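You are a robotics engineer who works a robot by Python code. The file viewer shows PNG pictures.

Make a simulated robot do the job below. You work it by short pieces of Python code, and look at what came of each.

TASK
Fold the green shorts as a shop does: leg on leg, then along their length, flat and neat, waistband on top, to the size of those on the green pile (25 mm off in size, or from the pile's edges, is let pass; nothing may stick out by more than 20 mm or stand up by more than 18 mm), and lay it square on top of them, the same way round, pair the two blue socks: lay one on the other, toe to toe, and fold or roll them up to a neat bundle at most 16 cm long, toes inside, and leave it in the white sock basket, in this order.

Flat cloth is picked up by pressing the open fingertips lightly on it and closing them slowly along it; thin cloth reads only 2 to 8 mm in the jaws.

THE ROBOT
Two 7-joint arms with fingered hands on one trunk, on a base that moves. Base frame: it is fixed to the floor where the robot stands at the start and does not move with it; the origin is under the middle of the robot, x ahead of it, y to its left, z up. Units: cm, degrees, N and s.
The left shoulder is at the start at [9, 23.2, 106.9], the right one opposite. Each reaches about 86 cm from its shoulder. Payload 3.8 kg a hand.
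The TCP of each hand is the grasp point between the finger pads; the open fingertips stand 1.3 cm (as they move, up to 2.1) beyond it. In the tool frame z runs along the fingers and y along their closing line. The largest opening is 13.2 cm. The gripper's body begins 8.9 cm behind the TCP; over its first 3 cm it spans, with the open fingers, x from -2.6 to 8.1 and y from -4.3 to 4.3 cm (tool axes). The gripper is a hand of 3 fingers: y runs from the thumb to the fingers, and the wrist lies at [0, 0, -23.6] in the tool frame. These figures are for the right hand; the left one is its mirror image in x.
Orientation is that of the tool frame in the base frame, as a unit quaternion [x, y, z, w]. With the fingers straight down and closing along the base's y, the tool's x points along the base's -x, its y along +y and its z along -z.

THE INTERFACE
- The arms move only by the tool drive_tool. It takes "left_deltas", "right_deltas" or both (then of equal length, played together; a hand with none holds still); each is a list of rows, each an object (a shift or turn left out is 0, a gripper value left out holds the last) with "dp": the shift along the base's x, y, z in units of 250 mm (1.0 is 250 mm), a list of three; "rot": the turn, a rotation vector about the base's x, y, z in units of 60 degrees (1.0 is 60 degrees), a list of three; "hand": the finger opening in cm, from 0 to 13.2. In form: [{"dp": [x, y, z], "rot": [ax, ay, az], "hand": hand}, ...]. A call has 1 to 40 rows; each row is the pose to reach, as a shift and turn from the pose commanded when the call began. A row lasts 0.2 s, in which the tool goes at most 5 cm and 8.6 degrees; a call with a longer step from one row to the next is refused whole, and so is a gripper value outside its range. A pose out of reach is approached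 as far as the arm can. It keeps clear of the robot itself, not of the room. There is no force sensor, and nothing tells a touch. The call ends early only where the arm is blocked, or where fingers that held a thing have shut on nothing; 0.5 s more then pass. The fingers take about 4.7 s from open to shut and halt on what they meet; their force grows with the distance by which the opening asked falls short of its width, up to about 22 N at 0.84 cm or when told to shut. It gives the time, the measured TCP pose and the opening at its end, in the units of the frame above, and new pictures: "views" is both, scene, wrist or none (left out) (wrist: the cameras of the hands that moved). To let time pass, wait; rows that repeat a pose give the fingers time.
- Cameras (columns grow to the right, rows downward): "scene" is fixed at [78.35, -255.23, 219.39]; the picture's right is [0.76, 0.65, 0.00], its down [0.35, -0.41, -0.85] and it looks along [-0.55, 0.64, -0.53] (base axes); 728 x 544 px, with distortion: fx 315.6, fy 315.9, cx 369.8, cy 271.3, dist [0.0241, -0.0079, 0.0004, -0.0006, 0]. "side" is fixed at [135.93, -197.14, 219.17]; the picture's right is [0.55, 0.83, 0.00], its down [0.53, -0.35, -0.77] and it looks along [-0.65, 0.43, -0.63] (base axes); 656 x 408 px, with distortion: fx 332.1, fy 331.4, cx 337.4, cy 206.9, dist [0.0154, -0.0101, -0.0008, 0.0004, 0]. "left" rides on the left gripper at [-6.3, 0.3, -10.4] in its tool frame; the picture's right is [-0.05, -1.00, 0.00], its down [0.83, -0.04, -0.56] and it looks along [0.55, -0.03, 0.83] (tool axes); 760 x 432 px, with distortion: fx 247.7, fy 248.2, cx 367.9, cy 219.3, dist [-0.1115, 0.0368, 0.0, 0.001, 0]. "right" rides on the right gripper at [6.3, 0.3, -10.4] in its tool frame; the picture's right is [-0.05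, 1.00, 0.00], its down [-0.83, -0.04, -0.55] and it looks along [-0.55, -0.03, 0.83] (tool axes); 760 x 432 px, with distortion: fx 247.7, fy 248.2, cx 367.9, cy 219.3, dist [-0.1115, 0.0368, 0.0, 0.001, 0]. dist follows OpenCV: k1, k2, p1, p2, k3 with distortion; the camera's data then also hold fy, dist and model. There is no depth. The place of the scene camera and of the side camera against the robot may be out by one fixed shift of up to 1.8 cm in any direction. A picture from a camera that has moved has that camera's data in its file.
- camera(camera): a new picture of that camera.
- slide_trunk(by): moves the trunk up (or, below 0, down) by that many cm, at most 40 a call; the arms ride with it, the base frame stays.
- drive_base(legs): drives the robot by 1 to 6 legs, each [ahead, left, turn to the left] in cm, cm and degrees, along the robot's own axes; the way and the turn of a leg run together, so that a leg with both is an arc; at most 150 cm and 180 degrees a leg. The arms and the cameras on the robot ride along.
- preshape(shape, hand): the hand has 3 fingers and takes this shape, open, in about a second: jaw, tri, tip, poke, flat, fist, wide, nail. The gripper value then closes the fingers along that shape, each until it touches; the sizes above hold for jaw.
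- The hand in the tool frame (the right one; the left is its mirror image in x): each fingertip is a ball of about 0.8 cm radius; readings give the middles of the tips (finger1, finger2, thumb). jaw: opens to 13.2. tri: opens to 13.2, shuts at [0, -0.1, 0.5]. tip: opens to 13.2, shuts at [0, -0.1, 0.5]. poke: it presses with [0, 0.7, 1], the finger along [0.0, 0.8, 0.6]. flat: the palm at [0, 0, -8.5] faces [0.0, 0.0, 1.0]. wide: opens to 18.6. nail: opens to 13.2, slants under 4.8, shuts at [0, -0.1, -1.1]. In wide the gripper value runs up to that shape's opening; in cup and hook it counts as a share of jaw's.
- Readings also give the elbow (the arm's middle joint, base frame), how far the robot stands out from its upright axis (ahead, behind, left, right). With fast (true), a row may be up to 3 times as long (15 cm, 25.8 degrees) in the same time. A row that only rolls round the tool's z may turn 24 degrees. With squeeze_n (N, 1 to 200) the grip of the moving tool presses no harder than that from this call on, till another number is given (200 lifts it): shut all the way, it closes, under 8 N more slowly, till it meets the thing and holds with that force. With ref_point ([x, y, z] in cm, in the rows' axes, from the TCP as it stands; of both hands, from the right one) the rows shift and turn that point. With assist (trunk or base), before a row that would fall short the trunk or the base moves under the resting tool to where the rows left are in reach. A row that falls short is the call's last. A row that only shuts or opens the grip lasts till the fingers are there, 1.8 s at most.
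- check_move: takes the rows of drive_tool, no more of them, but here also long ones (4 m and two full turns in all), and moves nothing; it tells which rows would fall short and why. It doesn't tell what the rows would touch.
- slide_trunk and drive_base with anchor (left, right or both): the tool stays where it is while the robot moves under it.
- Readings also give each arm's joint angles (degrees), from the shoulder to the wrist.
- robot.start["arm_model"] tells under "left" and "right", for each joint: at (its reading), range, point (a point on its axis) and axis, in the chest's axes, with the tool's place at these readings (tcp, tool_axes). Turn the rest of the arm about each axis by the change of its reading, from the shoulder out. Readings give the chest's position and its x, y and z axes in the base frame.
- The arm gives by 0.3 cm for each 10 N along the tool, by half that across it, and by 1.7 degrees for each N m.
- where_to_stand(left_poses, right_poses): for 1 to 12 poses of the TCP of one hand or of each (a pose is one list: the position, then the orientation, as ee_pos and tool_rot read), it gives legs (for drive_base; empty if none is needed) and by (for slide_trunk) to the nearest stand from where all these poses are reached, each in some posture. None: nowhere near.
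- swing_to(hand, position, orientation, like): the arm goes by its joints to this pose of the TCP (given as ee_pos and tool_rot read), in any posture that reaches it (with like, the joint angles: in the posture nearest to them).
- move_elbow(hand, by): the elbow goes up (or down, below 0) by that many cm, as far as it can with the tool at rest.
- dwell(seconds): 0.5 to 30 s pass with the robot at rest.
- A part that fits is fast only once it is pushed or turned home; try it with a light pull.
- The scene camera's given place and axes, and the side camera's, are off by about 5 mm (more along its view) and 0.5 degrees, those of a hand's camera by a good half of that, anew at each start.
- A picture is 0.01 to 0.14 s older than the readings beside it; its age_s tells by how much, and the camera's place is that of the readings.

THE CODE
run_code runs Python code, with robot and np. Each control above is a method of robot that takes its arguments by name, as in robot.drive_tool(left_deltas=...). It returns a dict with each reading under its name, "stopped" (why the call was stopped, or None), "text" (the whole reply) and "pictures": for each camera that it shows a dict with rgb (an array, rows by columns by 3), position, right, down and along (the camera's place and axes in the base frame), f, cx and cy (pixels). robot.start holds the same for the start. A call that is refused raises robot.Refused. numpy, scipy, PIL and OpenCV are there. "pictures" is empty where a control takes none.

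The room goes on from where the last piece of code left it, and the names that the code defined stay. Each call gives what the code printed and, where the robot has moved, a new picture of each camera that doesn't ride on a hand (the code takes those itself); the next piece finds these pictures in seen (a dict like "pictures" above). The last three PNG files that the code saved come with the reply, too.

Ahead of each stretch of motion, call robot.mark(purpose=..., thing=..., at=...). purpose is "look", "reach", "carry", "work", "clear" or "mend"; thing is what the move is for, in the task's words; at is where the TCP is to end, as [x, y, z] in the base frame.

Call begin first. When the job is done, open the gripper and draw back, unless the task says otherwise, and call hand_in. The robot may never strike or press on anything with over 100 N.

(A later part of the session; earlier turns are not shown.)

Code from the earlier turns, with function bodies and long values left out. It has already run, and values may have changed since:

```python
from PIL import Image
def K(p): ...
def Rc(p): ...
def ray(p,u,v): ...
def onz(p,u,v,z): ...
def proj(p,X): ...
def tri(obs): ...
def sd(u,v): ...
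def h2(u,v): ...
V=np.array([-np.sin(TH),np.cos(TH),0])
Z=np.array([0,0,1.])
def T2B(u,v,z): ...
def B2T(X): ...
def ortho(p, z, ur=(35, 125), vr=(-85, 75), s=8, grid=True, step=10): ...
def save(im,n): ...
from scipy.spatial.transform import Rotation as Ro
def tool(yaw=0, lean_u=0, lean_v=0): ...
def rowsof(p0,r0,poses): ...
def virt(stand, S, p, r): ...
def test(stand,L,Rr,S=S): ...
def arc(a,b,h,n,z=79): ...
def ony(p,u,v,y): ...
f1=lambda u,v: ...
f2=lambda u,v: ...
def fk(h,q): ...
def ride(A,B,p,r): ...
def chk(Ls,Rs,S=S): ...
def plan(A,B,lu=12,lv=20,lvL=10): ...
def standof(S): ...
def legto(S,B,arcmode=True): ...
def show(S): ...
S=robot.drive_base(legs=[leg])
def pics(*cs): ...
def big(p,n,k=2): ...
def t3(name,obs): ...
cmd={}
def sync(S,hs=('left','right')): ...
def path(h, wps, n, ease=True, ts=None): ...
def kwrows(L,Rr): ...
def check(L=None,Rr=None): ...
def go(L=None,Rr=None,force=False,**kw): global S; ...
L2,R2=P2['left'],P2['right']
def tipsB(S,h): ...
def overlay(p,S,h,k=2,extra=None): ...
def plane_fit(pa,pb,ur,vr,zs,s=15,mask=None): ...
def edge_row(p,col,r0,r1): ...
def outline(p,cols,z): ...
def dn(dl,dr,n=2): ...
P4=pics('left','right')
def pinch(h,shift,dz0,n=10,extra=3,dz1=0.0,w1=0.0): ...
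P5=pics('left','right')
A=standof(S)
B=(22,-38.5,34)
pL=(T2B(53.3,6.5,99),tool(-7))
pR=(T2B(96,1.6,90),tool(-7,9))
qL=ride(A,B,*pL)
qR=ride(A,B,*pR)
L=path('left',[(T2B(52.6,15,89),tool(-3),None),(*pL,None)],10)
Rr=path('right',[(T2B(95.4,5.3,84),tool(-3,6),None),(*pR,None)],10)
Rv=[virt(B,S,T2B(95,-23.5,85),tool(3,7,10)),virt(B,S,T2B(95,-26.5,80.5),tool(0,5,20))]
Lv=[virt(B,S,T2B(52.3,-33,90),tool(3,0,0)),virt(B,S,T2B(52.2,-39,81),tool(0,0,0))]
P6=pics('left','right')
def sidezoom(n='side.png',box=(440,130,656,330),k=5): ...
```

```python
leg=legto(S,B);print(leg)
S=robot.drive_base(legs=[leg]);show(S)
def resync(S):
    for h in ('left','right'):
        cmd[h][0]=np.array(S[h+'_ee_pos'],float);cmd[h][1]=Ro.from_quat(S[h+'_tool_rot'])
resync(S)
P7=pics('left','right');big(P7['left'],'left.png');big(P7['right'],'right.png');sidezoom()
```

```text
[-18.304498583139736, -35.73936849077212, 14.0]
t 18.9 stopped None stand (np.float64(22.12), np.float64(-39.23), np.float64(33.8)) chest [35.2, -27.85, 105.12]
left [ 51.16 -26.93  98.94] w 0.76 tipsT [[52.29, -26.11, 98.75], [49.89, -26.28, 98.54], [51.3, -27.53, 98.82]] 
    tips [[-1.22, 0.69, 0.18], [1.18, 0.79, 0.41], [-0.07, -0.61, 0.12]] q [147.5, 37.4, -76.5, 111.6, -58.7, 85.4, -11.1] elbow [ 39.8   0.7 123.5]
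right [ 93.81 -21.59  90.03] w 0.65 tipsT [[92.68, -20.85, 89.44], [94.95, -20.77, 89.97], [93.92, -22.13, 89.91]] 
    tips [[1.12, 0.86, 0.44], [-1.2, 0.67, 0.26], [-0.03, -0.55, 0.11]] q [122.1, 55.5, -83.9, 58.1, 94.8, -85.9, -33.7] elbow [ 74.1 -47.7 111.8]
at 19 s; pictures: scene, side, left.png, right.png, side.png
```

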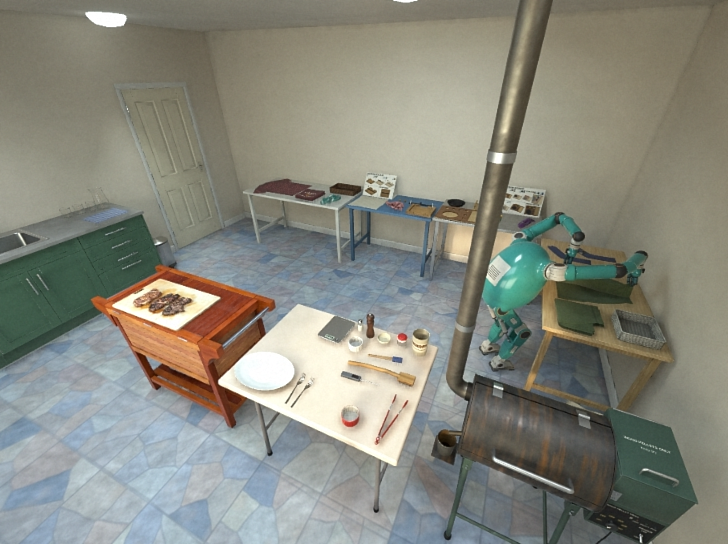

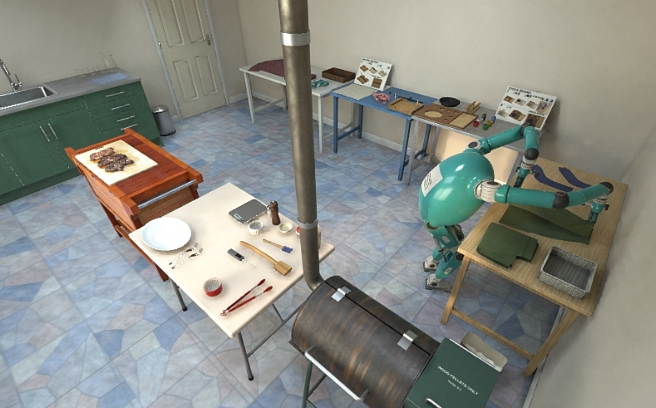

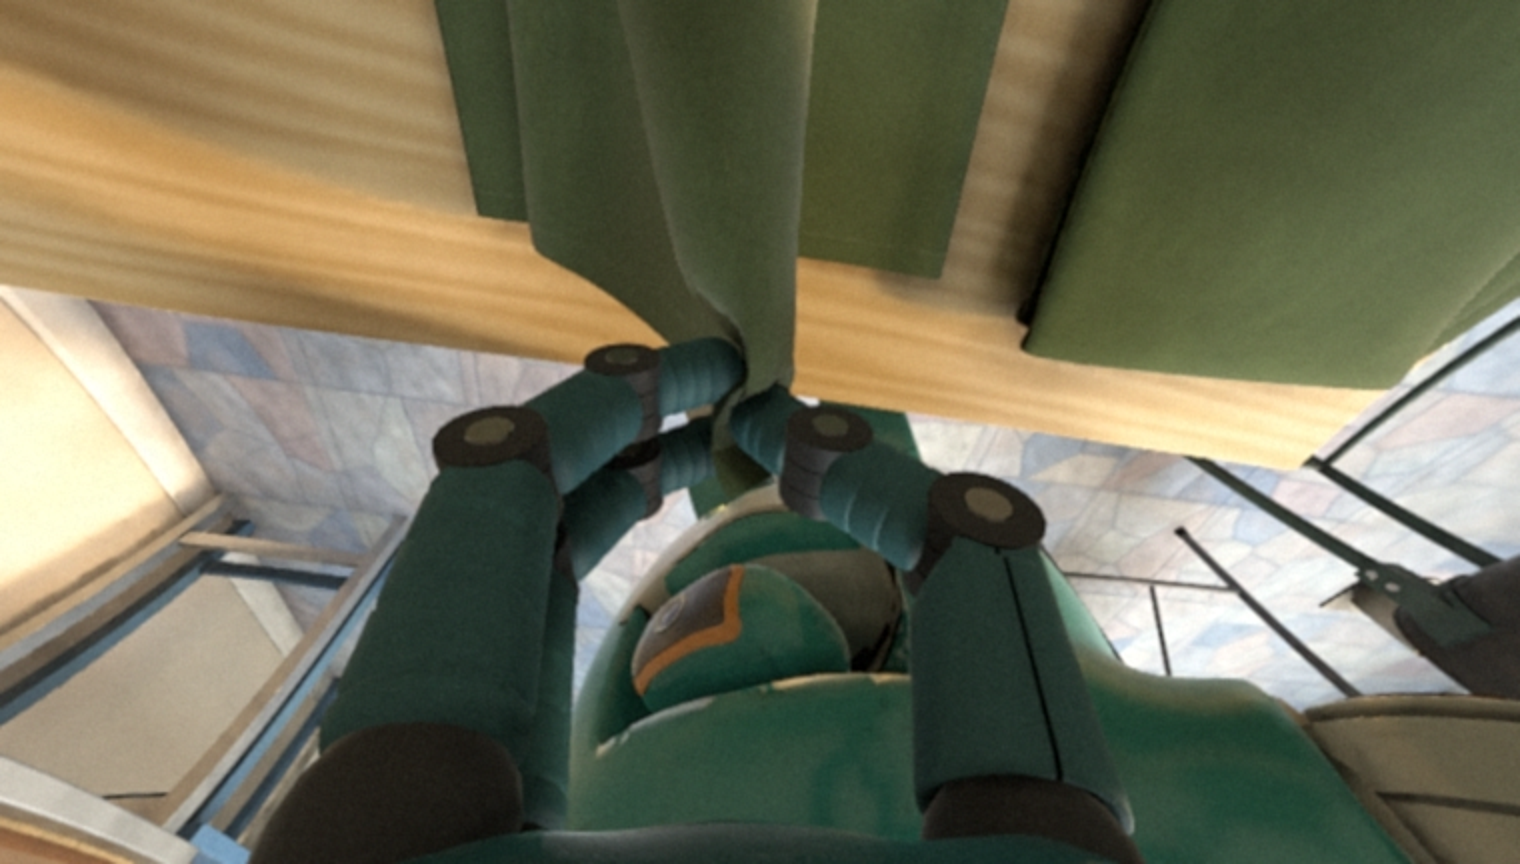

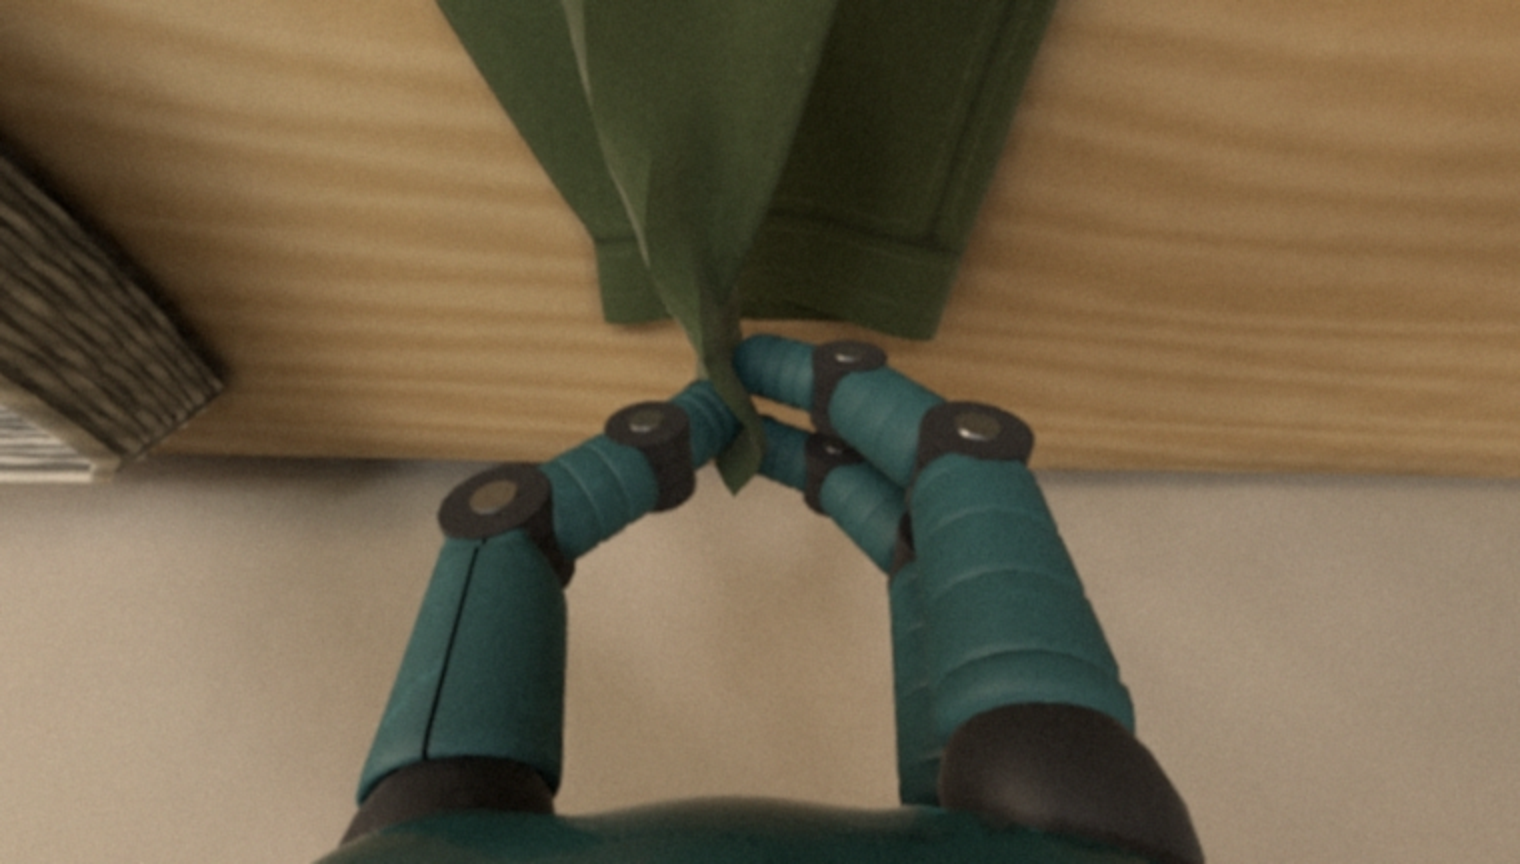

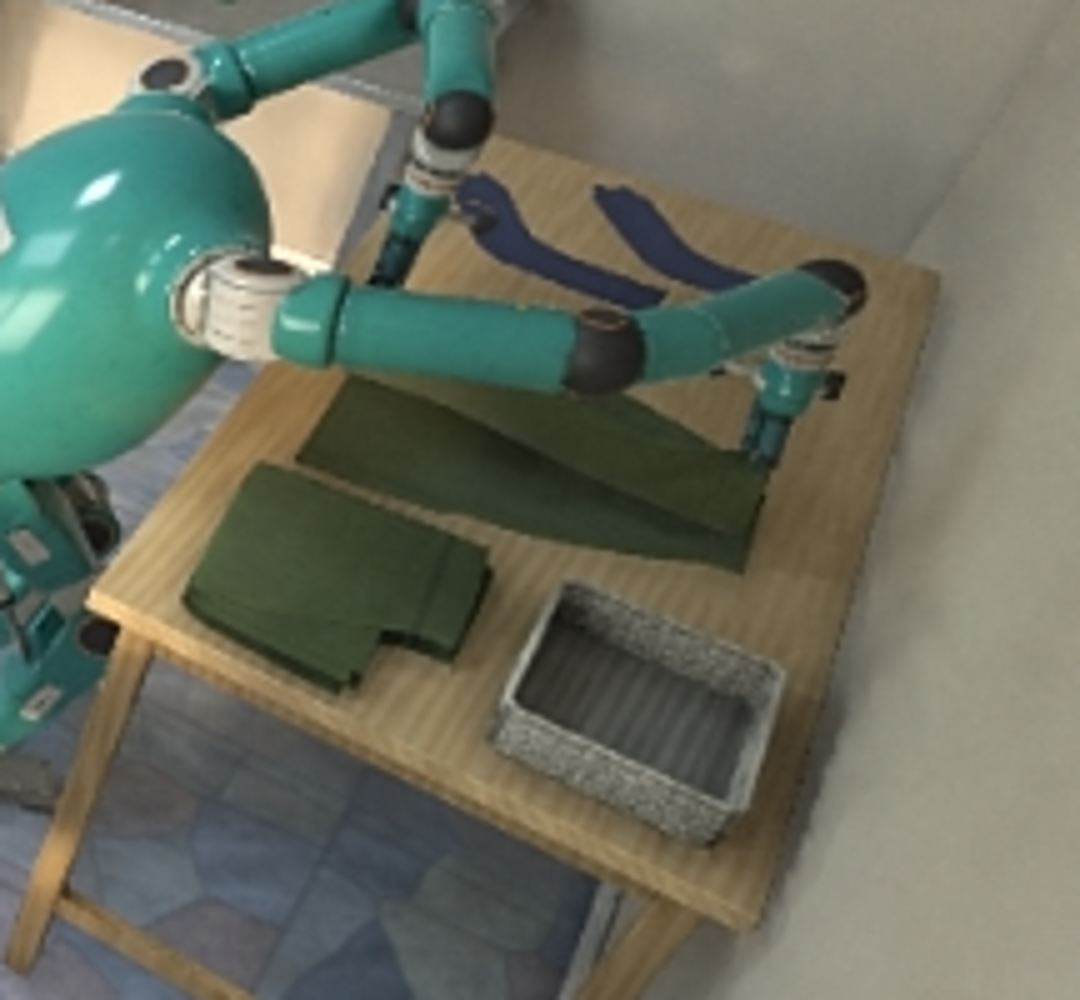

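```python
L7,R7=P7['left'],P7['right']
for nm,p,uv,z in [('hem out',L7,(940,277),78.8),('hem in',L7,(479,214),78.8),('pile near left top',L7,(1022,349),81.5),('pile near left bot',L7,(1016,320),78.8),('pile near right',L7,(1388,389),81.5),('table corner',L7,(1298,470),78.2),
   ('waist out',R7,(606,322),78.3),('waist seam',R7,(595,240),78.3),('fold end',R7,(935,338),79),('basket',R7,(224,384),77.5)]:
    print(nm,B2T(onz(p,*h2(*uv),z)).round(2))
for lv,rv in [(15,30),(25,40),(35,45)]:
    L=path('left',[(T2B(51.8,-33.5,90.5),tool(4,0,lv/2),None),(T2B(52.2,-38.3,82),tool(0,0,lv),None)],10)
    Rr=path('right',[(T2B(94.5,-24,85.5),tool(4,7,rv/2),None),(T2B(95,-25.8,81.5),tool(0,5,rv),None)],10)
    print(lv,rv,check(L,Rr))
save(ortho(L7,78.5,(38,66),(-80,0),16,step=5),'left.png')
```

```text
hem out [ 51.17 -39.89  78.8 ]
hem in [ 50.3  -11.56  78.8 ]
pile near left top [ 48.48 -45.58  81.5 ]
pile near left bot [ 49.48 -46.08  78.8 ]
pile near right [ 50.29 -72.24  81.5 ]
table corner [ 41.55 -78.03  78.2 ]
waist out [ 97.97 -27.12  78.3 ]
waist seam [ 94.03 -27.23  78.3 ]
fold end [ 97.55 -11.37  79.  ]
basket [102.99 -49.57  77.5 ]
15 30 every row is in reach
25 40 left hand would fall short: row 9, 10 (row 9: the arm would meet the other arm; short by 0.6 cm and 1.0 degrees; the last pose is in reach with the trunk moved by 5.0 cm; with assist the robot looks for a place from which the rows are in reach)
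35 45 left hand would fall short: row 8, 9, 10 (row 8: the arm would meet the other arm; short by 1.9 cm and 4.0 degrees; the last pose is in reach with the trunk moved by 5.0 cm; with assist the robot looks for a place from which the rows are in reach)
at 19 s; pictures: scene, side, left.png
```

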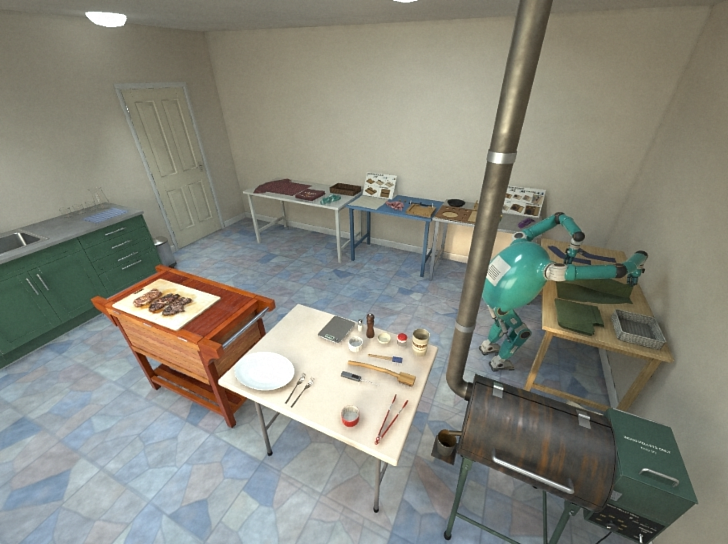

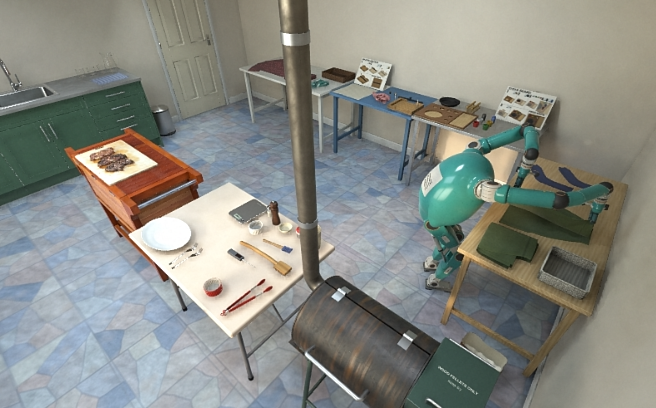

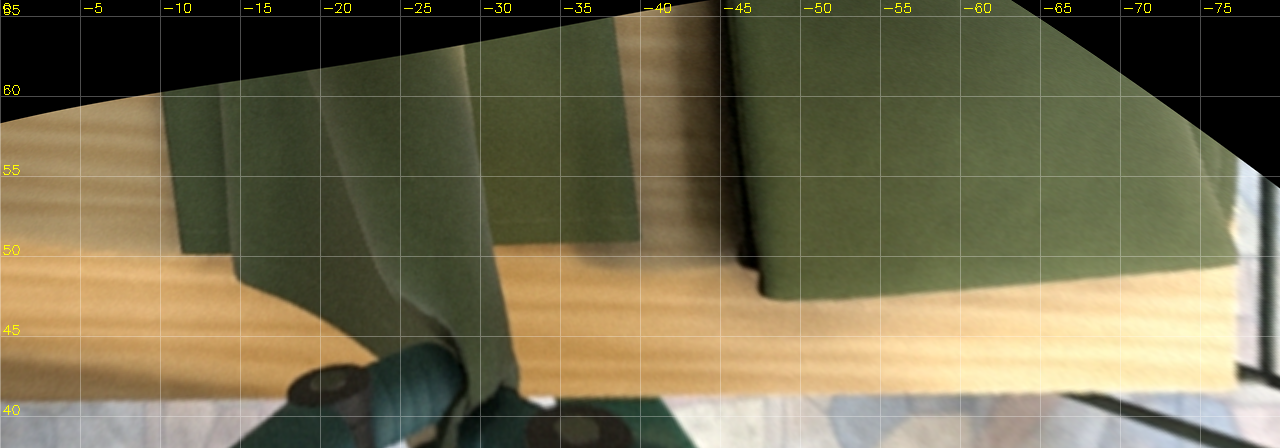

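```python
L=path('left',[(T2B(52.4,-32.8,90.5),tool(4,0,9),None),(T2B(53.2,-37.5,82),tool(2,0,18),None)],11)
Rr=path('right',[(T2B(94.8,-23.5,85.5),tool(4,7,17),None),(T2B(95.6,-25,81.3),tool(0,5,35),None)],11)
go(L,Rr)
P8=pics('left','right');big(P8['left'],'left.png');big(P8['right'],'right.png');sidezoom()
```

```text
t 21.6 stopped None stand (np.float64(22.12), np.float64(-39.26), np.float64(33.8)) chest [35.18, -27.87, 105.09]
left [ 53.21 -37.47  82.06] w 0.72 tipsT [[54.33, -36.49, 82.04], [52.0, -36.63, 81.9], [53.3, -38.01, 81.76]] 
    tips [[-1.15, 0.88, 0.33], [1.18, 0.79, 0.41], [-0.07, -0.61, 0.12]] q [147.2, -1.0, -92.2, 92.4, -71.2, 82.6, -3.4] elbow [ 47.6 -18.  116.4]
right [ 95.52 -25.04  81.33] w 0.49 tipsT [[94.45, -24.02, 81.38], [96.74, -24.22, 81.55], [95.56, -25.43, 80.93]] 
    tips [[1.12, 0.86, 0.44], [-1.19, 0.79, 0.4], [-0.03, -0.55, 0.11]] q [95.0, 74.5, -69.1, 74.3, 110.8, -51.1, -40.6] elbow [ 74.3 -61.2 104.5]
left meas-cmd [0.01 0.03 0.06] rot [ 0.19 -0.09  0.09]
right meas-cmd [-0.08 -0.04  0.03] rot [ 0.06 -0.16 -0.06]
at 22 s; pictures: scene, side, left.png, right.png, side.png
```

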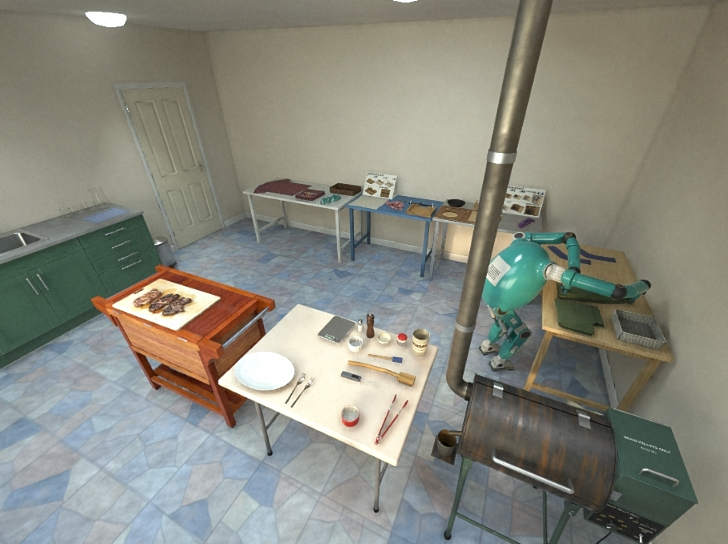

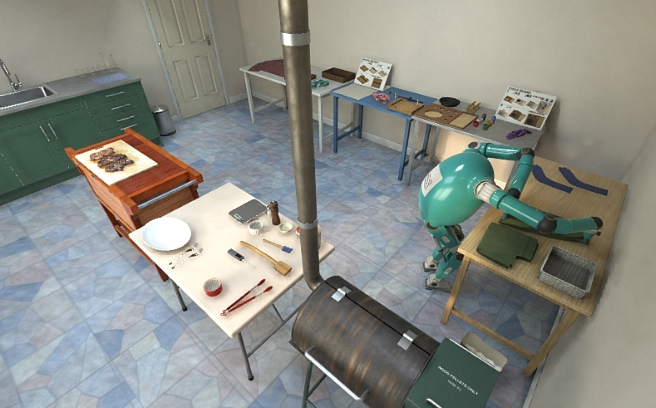

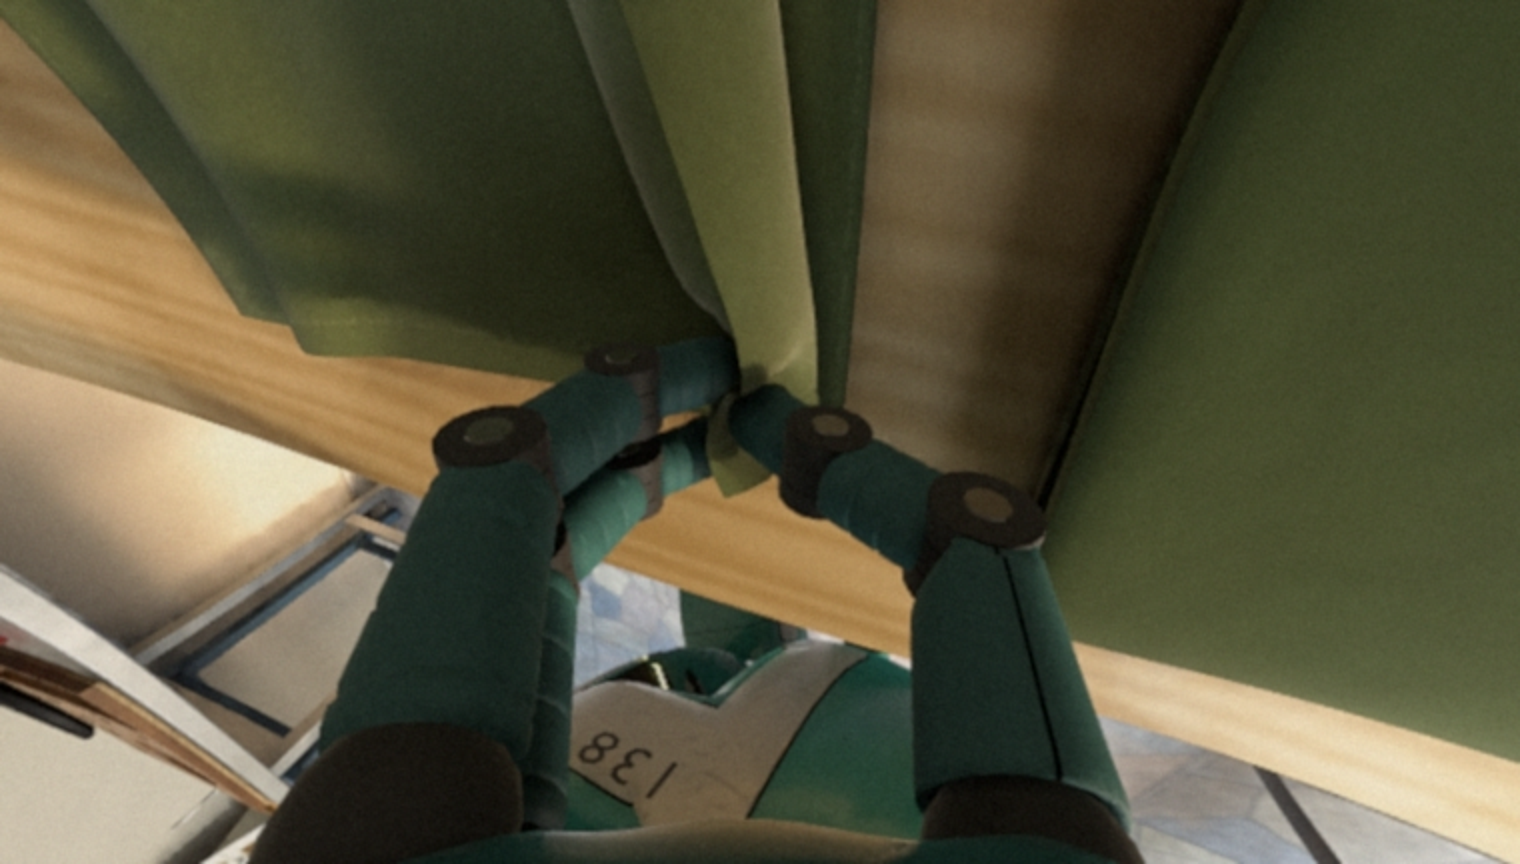

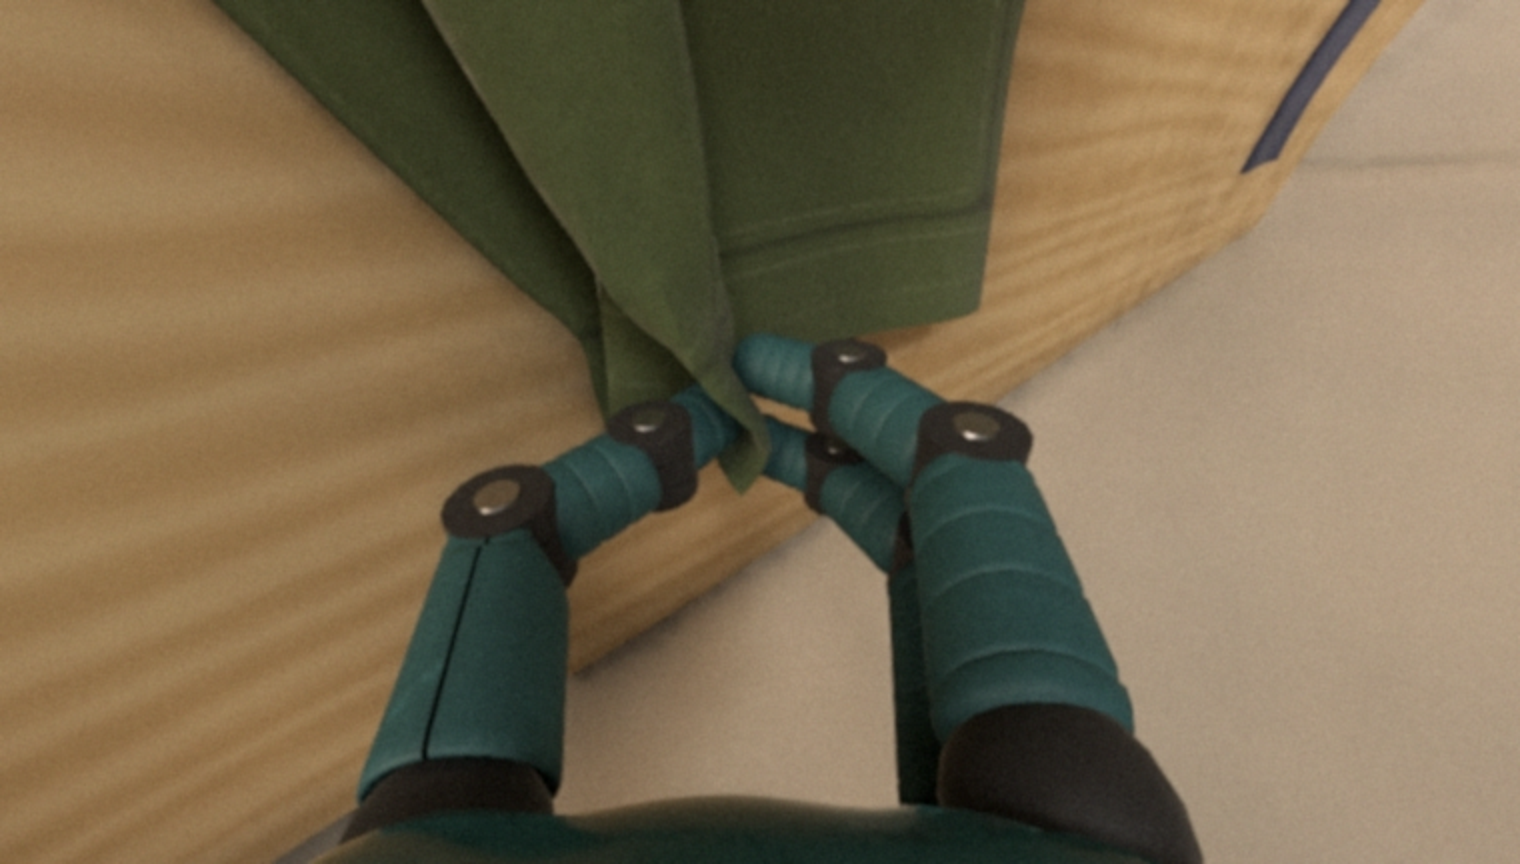

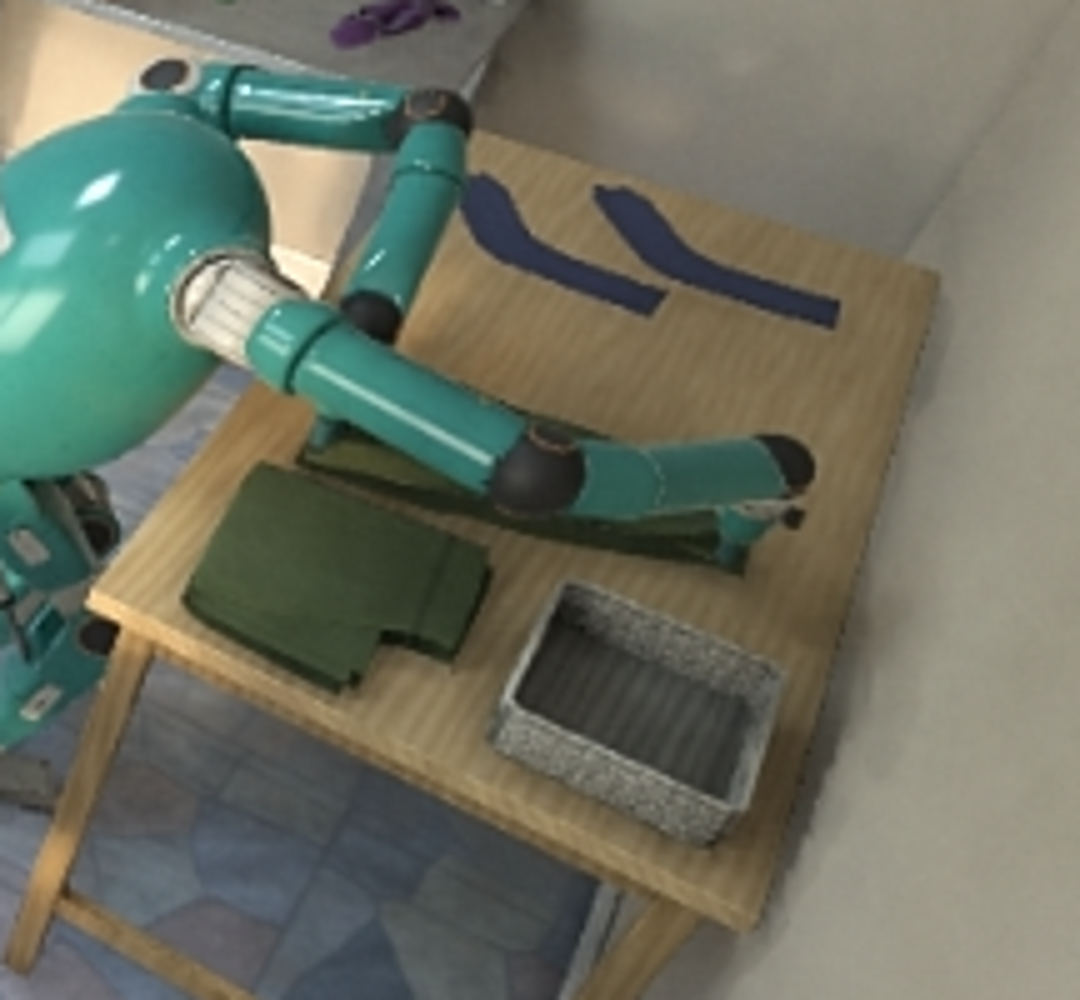

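```python
L8,R8=P8['left'],P8['right']
for nm,p,uv,zs in [('low hem in',L8,(243,313),(78.8,79.3)),('up hem in',L8,(305,352),(79.5,80,80.5)),('low out edge',L8,(846,400),(78.8,)),('up bulge',L8,(817,380),(80,81)),('tab',L8,(727,497),(83,84)),
   ('waist seam low',R8,(584,338),(78.3,)),('up seam bulge',R8,(603,290),(79.5,80)),('fold end',R8,(979,310),(79,79.5,80)),('centre seam',R8,(988,200),(79,79.5,80)),('tab',R8,(743,492),(82,83))]:
    print(nm,[B2T(onz(p,*h2(*uv),z)).round(1).tolist() for z in zs])
t3('low hem in',[(L8,243,313),(L7,479,214)])
t3('fold end',[(R8,979,310),(R7,935,338)])
t3('waist seam',[(R8,584,338),(R7,595,240)])
t3('cuffB',[(R8,1243,174),(R2,1422,353)])
save(ortho(L8,79.3,(42,66),(-50,0),24,step=5),'left.png');save(ortho(R8,78.8,(75,104),(-45,0),24,step=5),'right.png')
```

```text
low hem in [[50.3, -11.3, 78.8], [50.6, -12.3, 79.3]]
up hem in [[49.5, -16.2, 79.5], [49.9, -17.2, 80.0], [50.3, -18.1, 80.5]]
low out edge [[52.6, -39.9, 78.8]]
up bulge [[53.6, -39.1, 80.0], [54.1, -39.2, 81.0]]
tab [[51.4, -37.7, 83.0], [52.2, -38.0, 84.0]]
waist seam low [[93.7, -27.4, 78.3]]
up seam bulge [[92.2, -27.0, 79.5], [92.0, -27.2, 80.0]]
fold end [[97.7, -10.5, 79.0], [97.3, -11.4, 79.5], [96.8, -12.4, 80.0]]
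centre seam [[92.9, -11.8, 79.0], [92.7, -12.7, 79.5], [92.5, -13.6, 80.0]]
tab [[97.2, -25.4, 82.0], [96.0, -26.1, 83.0]]
low hem in [ 50.36 -11.64  78.97] [0.02, 0.02]
fold end [ 97.14 -11.73  79.67] [0.02, 0.02]
waist seam [ 94.03 -27.28  77.92] [0.14, 0.14]
cuffB [98.39 37.16 76.61] [0.08, 0.08]
at 22 s; pictures: left.png, right.png
```

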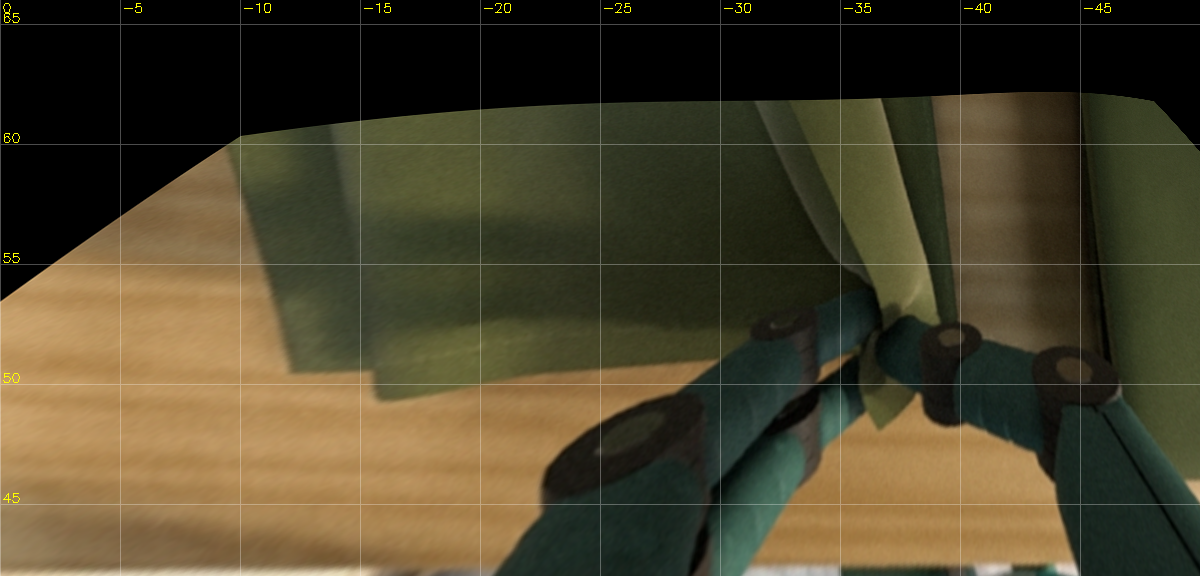

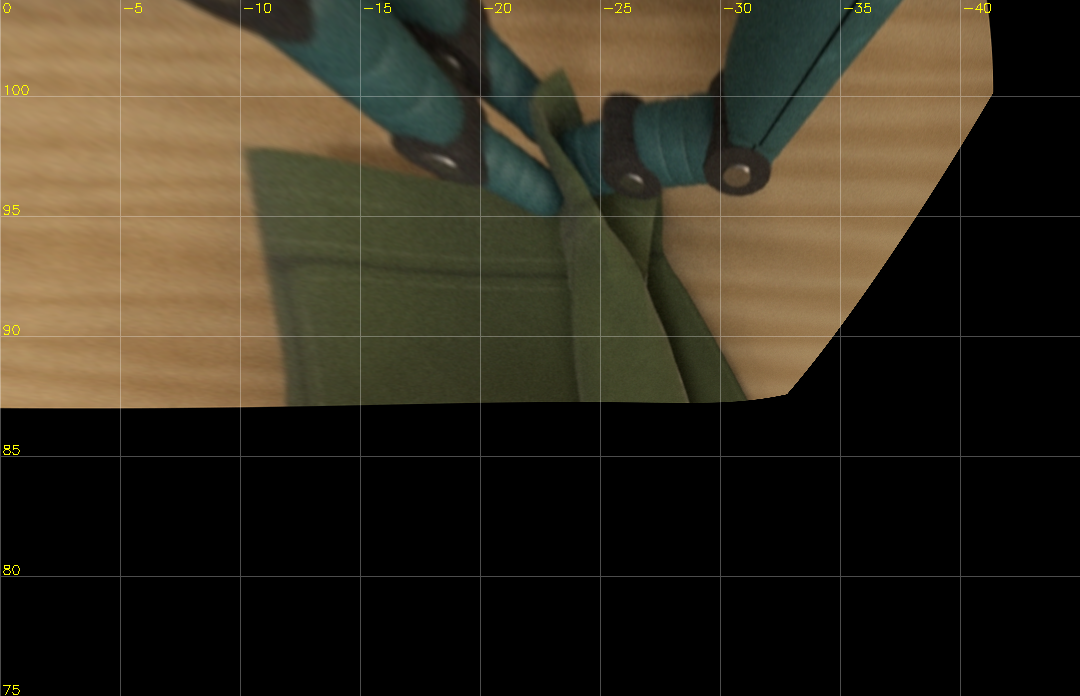

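```python
L=path('left',[(T2B(53,-24,95.5),tool(2,0,6),None),(T2B(53,-12.5,107.5),tool(2,0,-6),None),(T2B(53,-6.5,104.5),tool(2,0,-8),None)],16,ts=[.4,.78,1])
Rr=path('right',[(T2B(95.5,-18.5,89),tool(0,8,30),None),(T2B(95.5,-12,96),tool(0,12,27),None),(T2B(95.5,-6.5,92.7),tool(0,14,27),None)],16,ts=[.4,.78,1])
print(check(L,Rr))
robot.mark(purpose='mend',thing='green shorts',at=T2B(53,-6.5,104.5).tolist())
go(L,Rr)
P9=pics('left','right');big(P9['left'],'left.png');big(P9['right'],'right.png');sidezoom()
```

```text
every row is in reach
t 25.6 stopped None stand (np.float64(22.12), np.float64(-39.26), np.float64(33.8)) chest [35.17, -27.84, 105.12]
left [ 52.95  -6.4  104.48] w 0.72 tipsT [[54.14, -5.7, 104.05], [51.75, -5.71, 103.97], [53.04, -7.02, 104.44]] 
    tips [[-1.21, 0.71, 0.34], [1.18, 0.79, 0.41], [-0.07, -0.61, 0.12]] q [138.2, 65.8, -73.7, 102.5, -56.3, 97.6, -49.4] elbow [ 28.5  12.3 120.1]
right [95.4  -6.47 92.63] w 0.49 tipsT [[94.42, -5.38, 92.4], [96.65, -5.72, 92.9], [95.45, -6.91, 92.29]] 
    tips [[1.12, 0.86, 0.44], [-1.19, 0.79, 0.4], [-0.03, -0.55, 0.11]] q [121.2, 43.0, -77.2, 42.4, 96.2, -65.2, -26.6] elbow [ 72.5 -41.1 110.1]
left meas-cmd [-0.05  0.1  -0.02] rot [ 0.1  -0.29 -0.05]
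right meas-cmd [-0.1   0.03 -0.07] rot [ 0.13  0.19 -0.14]
at 27 s; pictures: scene, side, left.png, right.png, side.png
```

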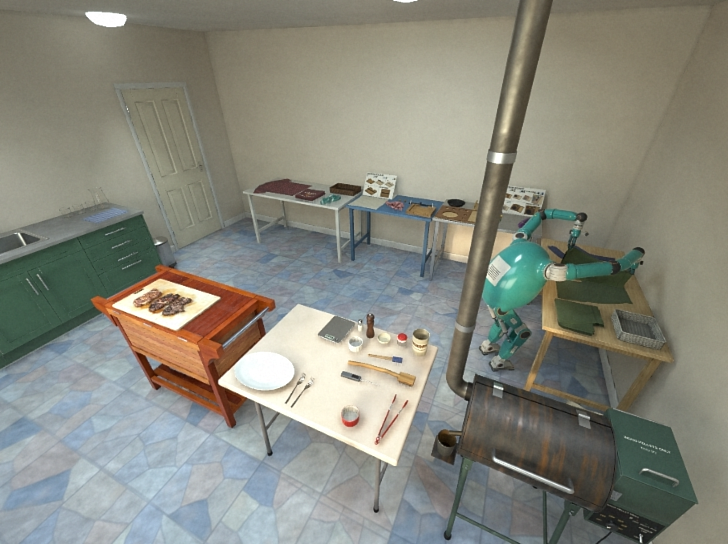

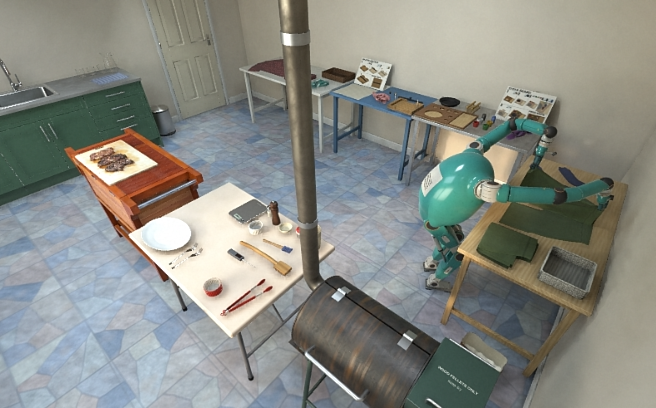

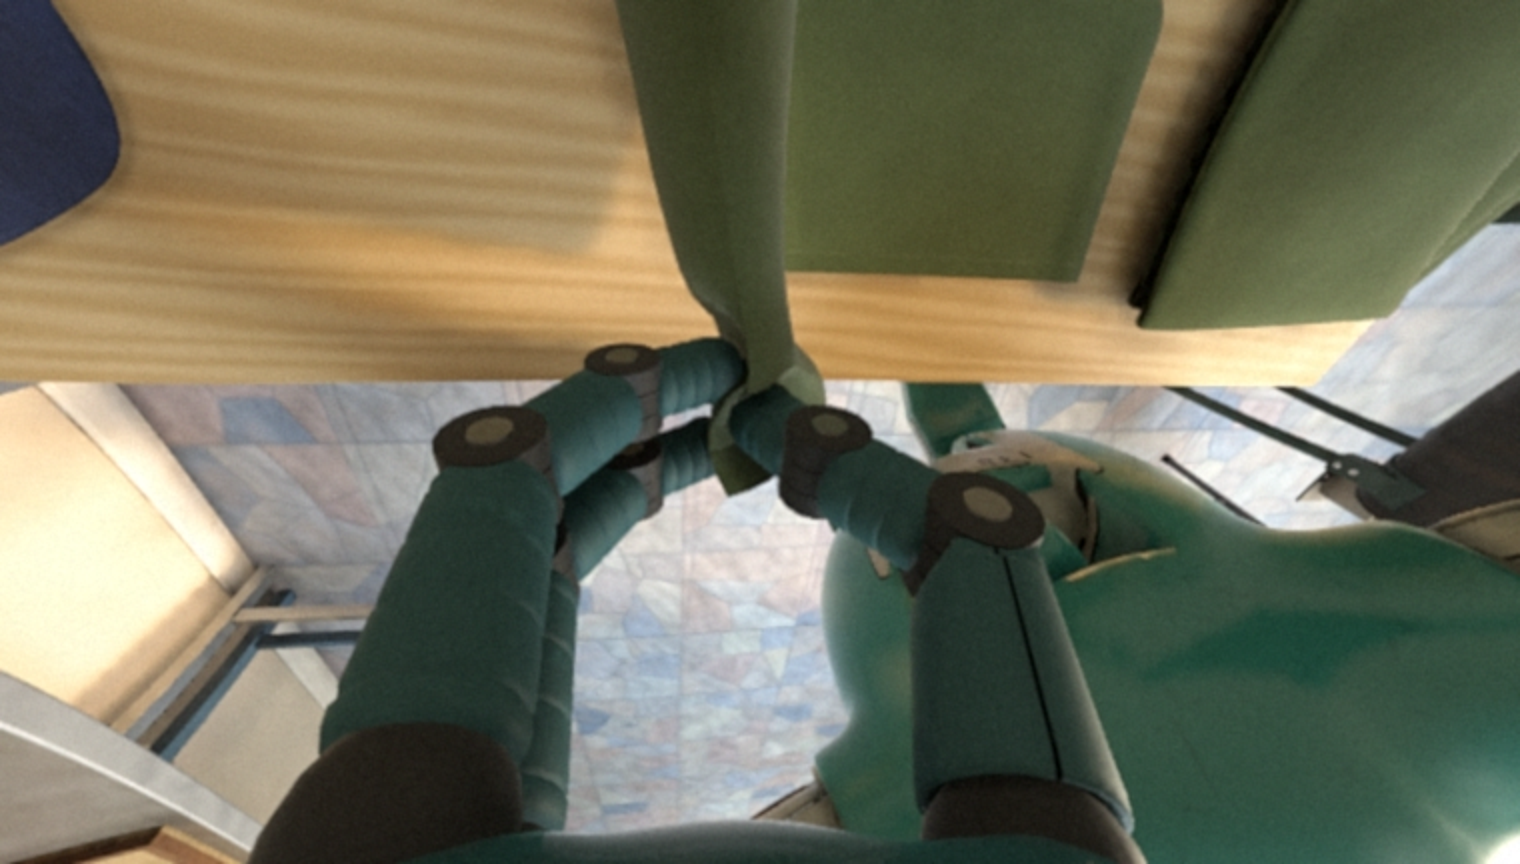

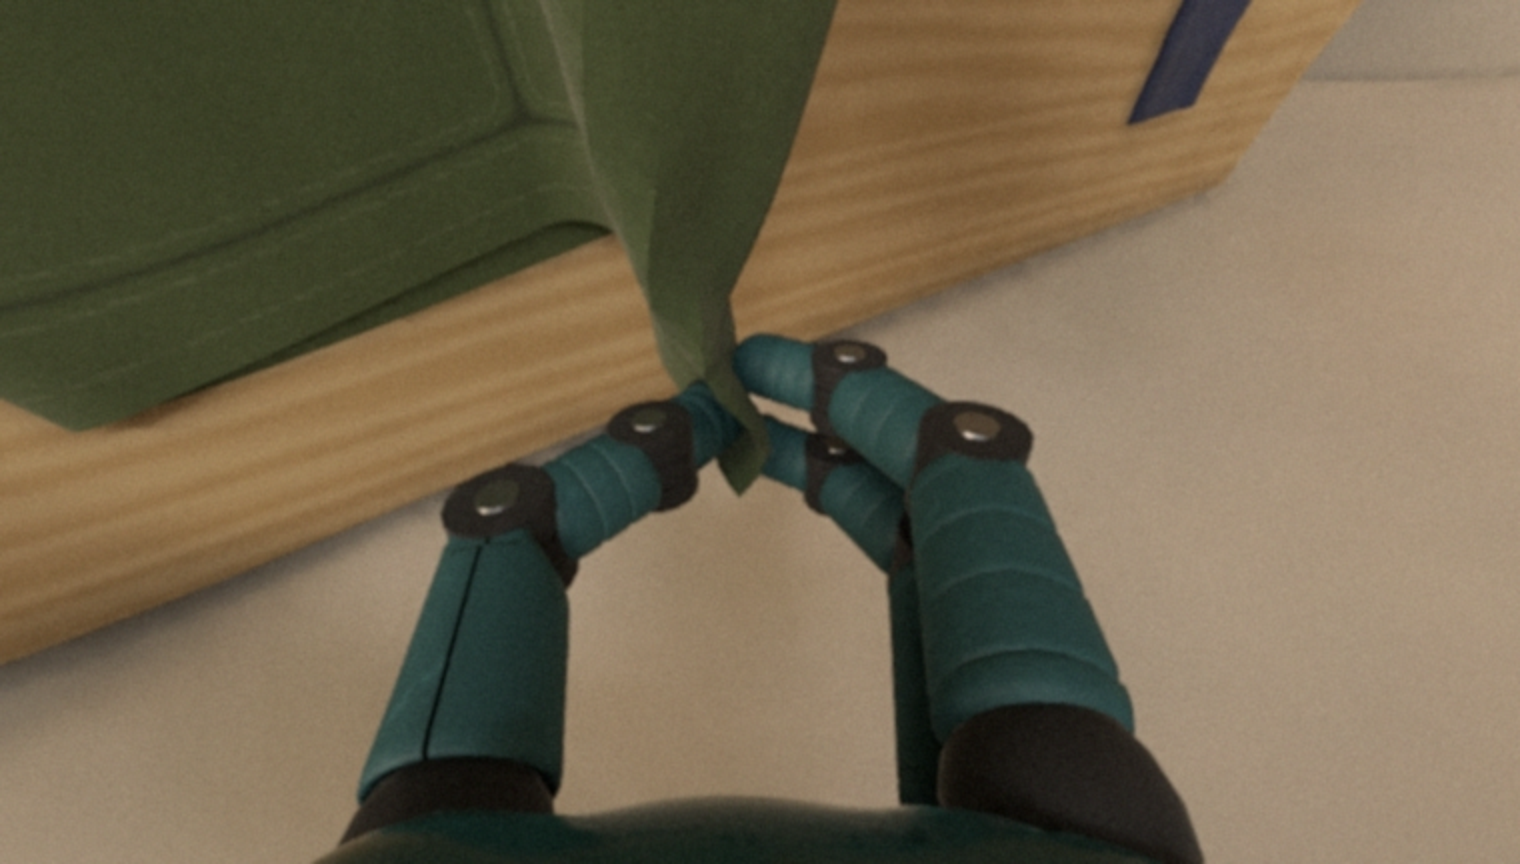

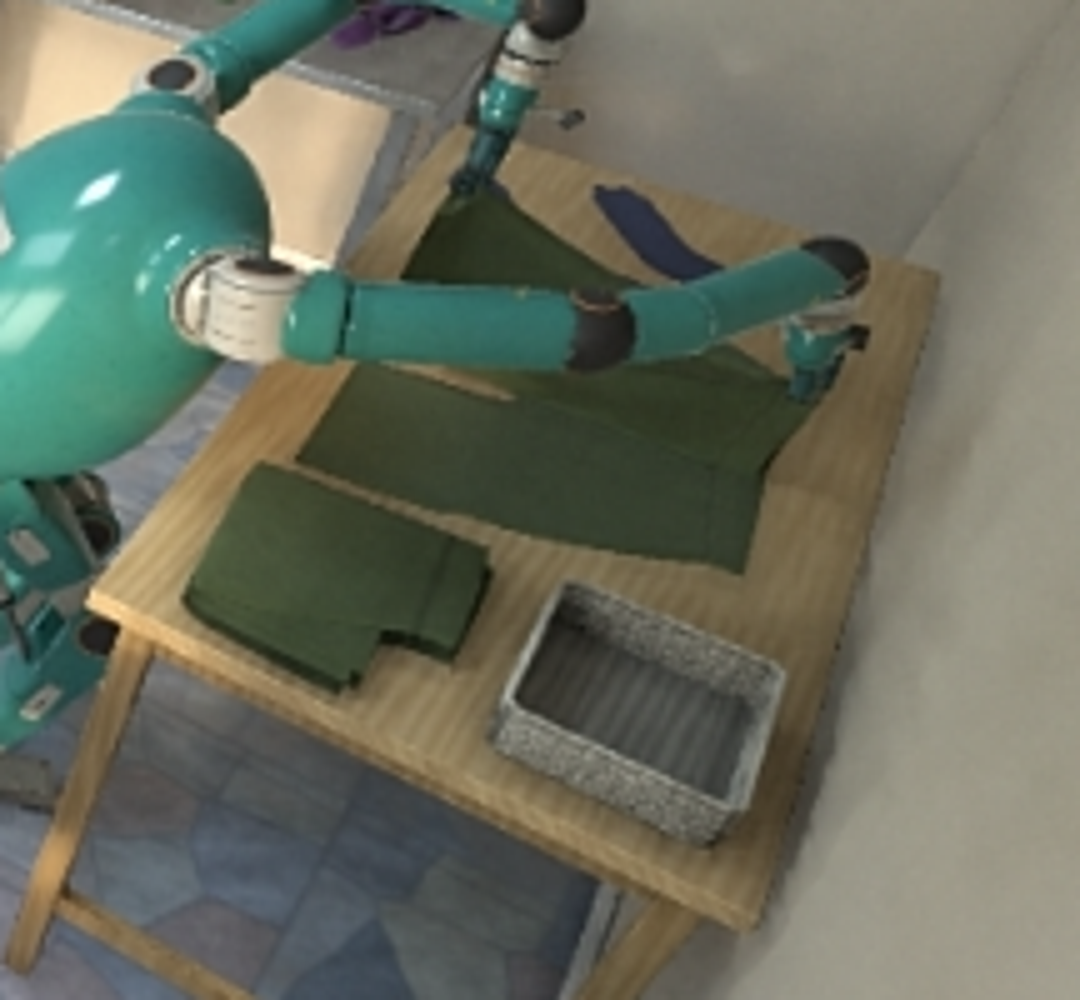

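```python
print(B2T(onz(P9['right'],*h2(530,120),78.2)).round(1),B2T(onz(P9['right'],*h2(75,428),78.3)).round(1),B2T(onz(P9['left'],*h2(1077,282),78.9)).round(1))
L=path('left',[(T2B(53.2,-13,103),tool(2,0,-2),None),(T2B(53.4,-24,92),tool(2,0,8),None),(T2B(53.4,-33.8,82.5),tool(2,0,18),None)],15,ts=[.2,.6,1])
Rr=path('right',[(T2B(95.6,-10.8,92),tool(0,12,28),None),(T2B(95.7,-16.3,86.7),tool(0,8,32),None),(T2B(95.7,-21.7,81.8),tool(0,5,35),None)],15,ts=[.2,.6,1])
robot.mark(purpose='work',thing='green shorts',at=T2B(53.4,-34,82).tolist())
go(L,Rr)
P10=pics('left','right');big(P10['left'],'left.png');big(P10['right'],'right.png')
save(np.vstack([ortho(P10['right'],78.8,(82,104),(-50,0),24,step=5),ortho(P10['left'],79.3,(42,66),(-50,0),24,step=5)]),'both.png')
```

```text
[91.3 -7.5 78.2] [ 97.8 -26.8  78.3] [ 50.9 -39.5  78.9]
t 30.6 stopped None stand (np.float64(22.12), np.float64(-39.26), np.float64(33.8)) chest [35.16, -27.87, 105.15]
left [ 53.4  -33.77  82.47] w 0.53 tipsT [[54.53, -32.89, 82.31], [52.15, -32.81, 82.31], [53.49, -34.32, 82.17]] 
    tips [[-1.16, 0.75, 0.43], [1.21, 0.92, 0.44], [-0.07, -0.61, 0.12]] q [143.8, 5.5, -91.9, 98.5, -74.6, 83.8, -3.1] elbow [ 47.7 -13.9 116.3]
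right [ 95.64 -21.75  81.81] w 0.49 tipsT [[94.56, -20.74, 81.86], [96.86, -20.93, 82.03], [95.68, -22.14, 81.41]] 
    tips [[1.12, 0.86, 0.44], [-1.19, 0.79, 0.4], [-0.03, -0.55, 0.11]] q [97.5, 69.5, -69.2, 70.2, 108.5, -52.4, -38.7] elbow [ 74.8 -58.4 104.2]
left meas-cmd [-0.    0.03 -0.03] rot [-0.17 -0.29  0.18]
right meas-cmd [-0.06 -0.05  0.01] rot [-0.07 -0.21  0.16]
at 31 s; pictures: scene, side, left.png, right.png, both.png
```

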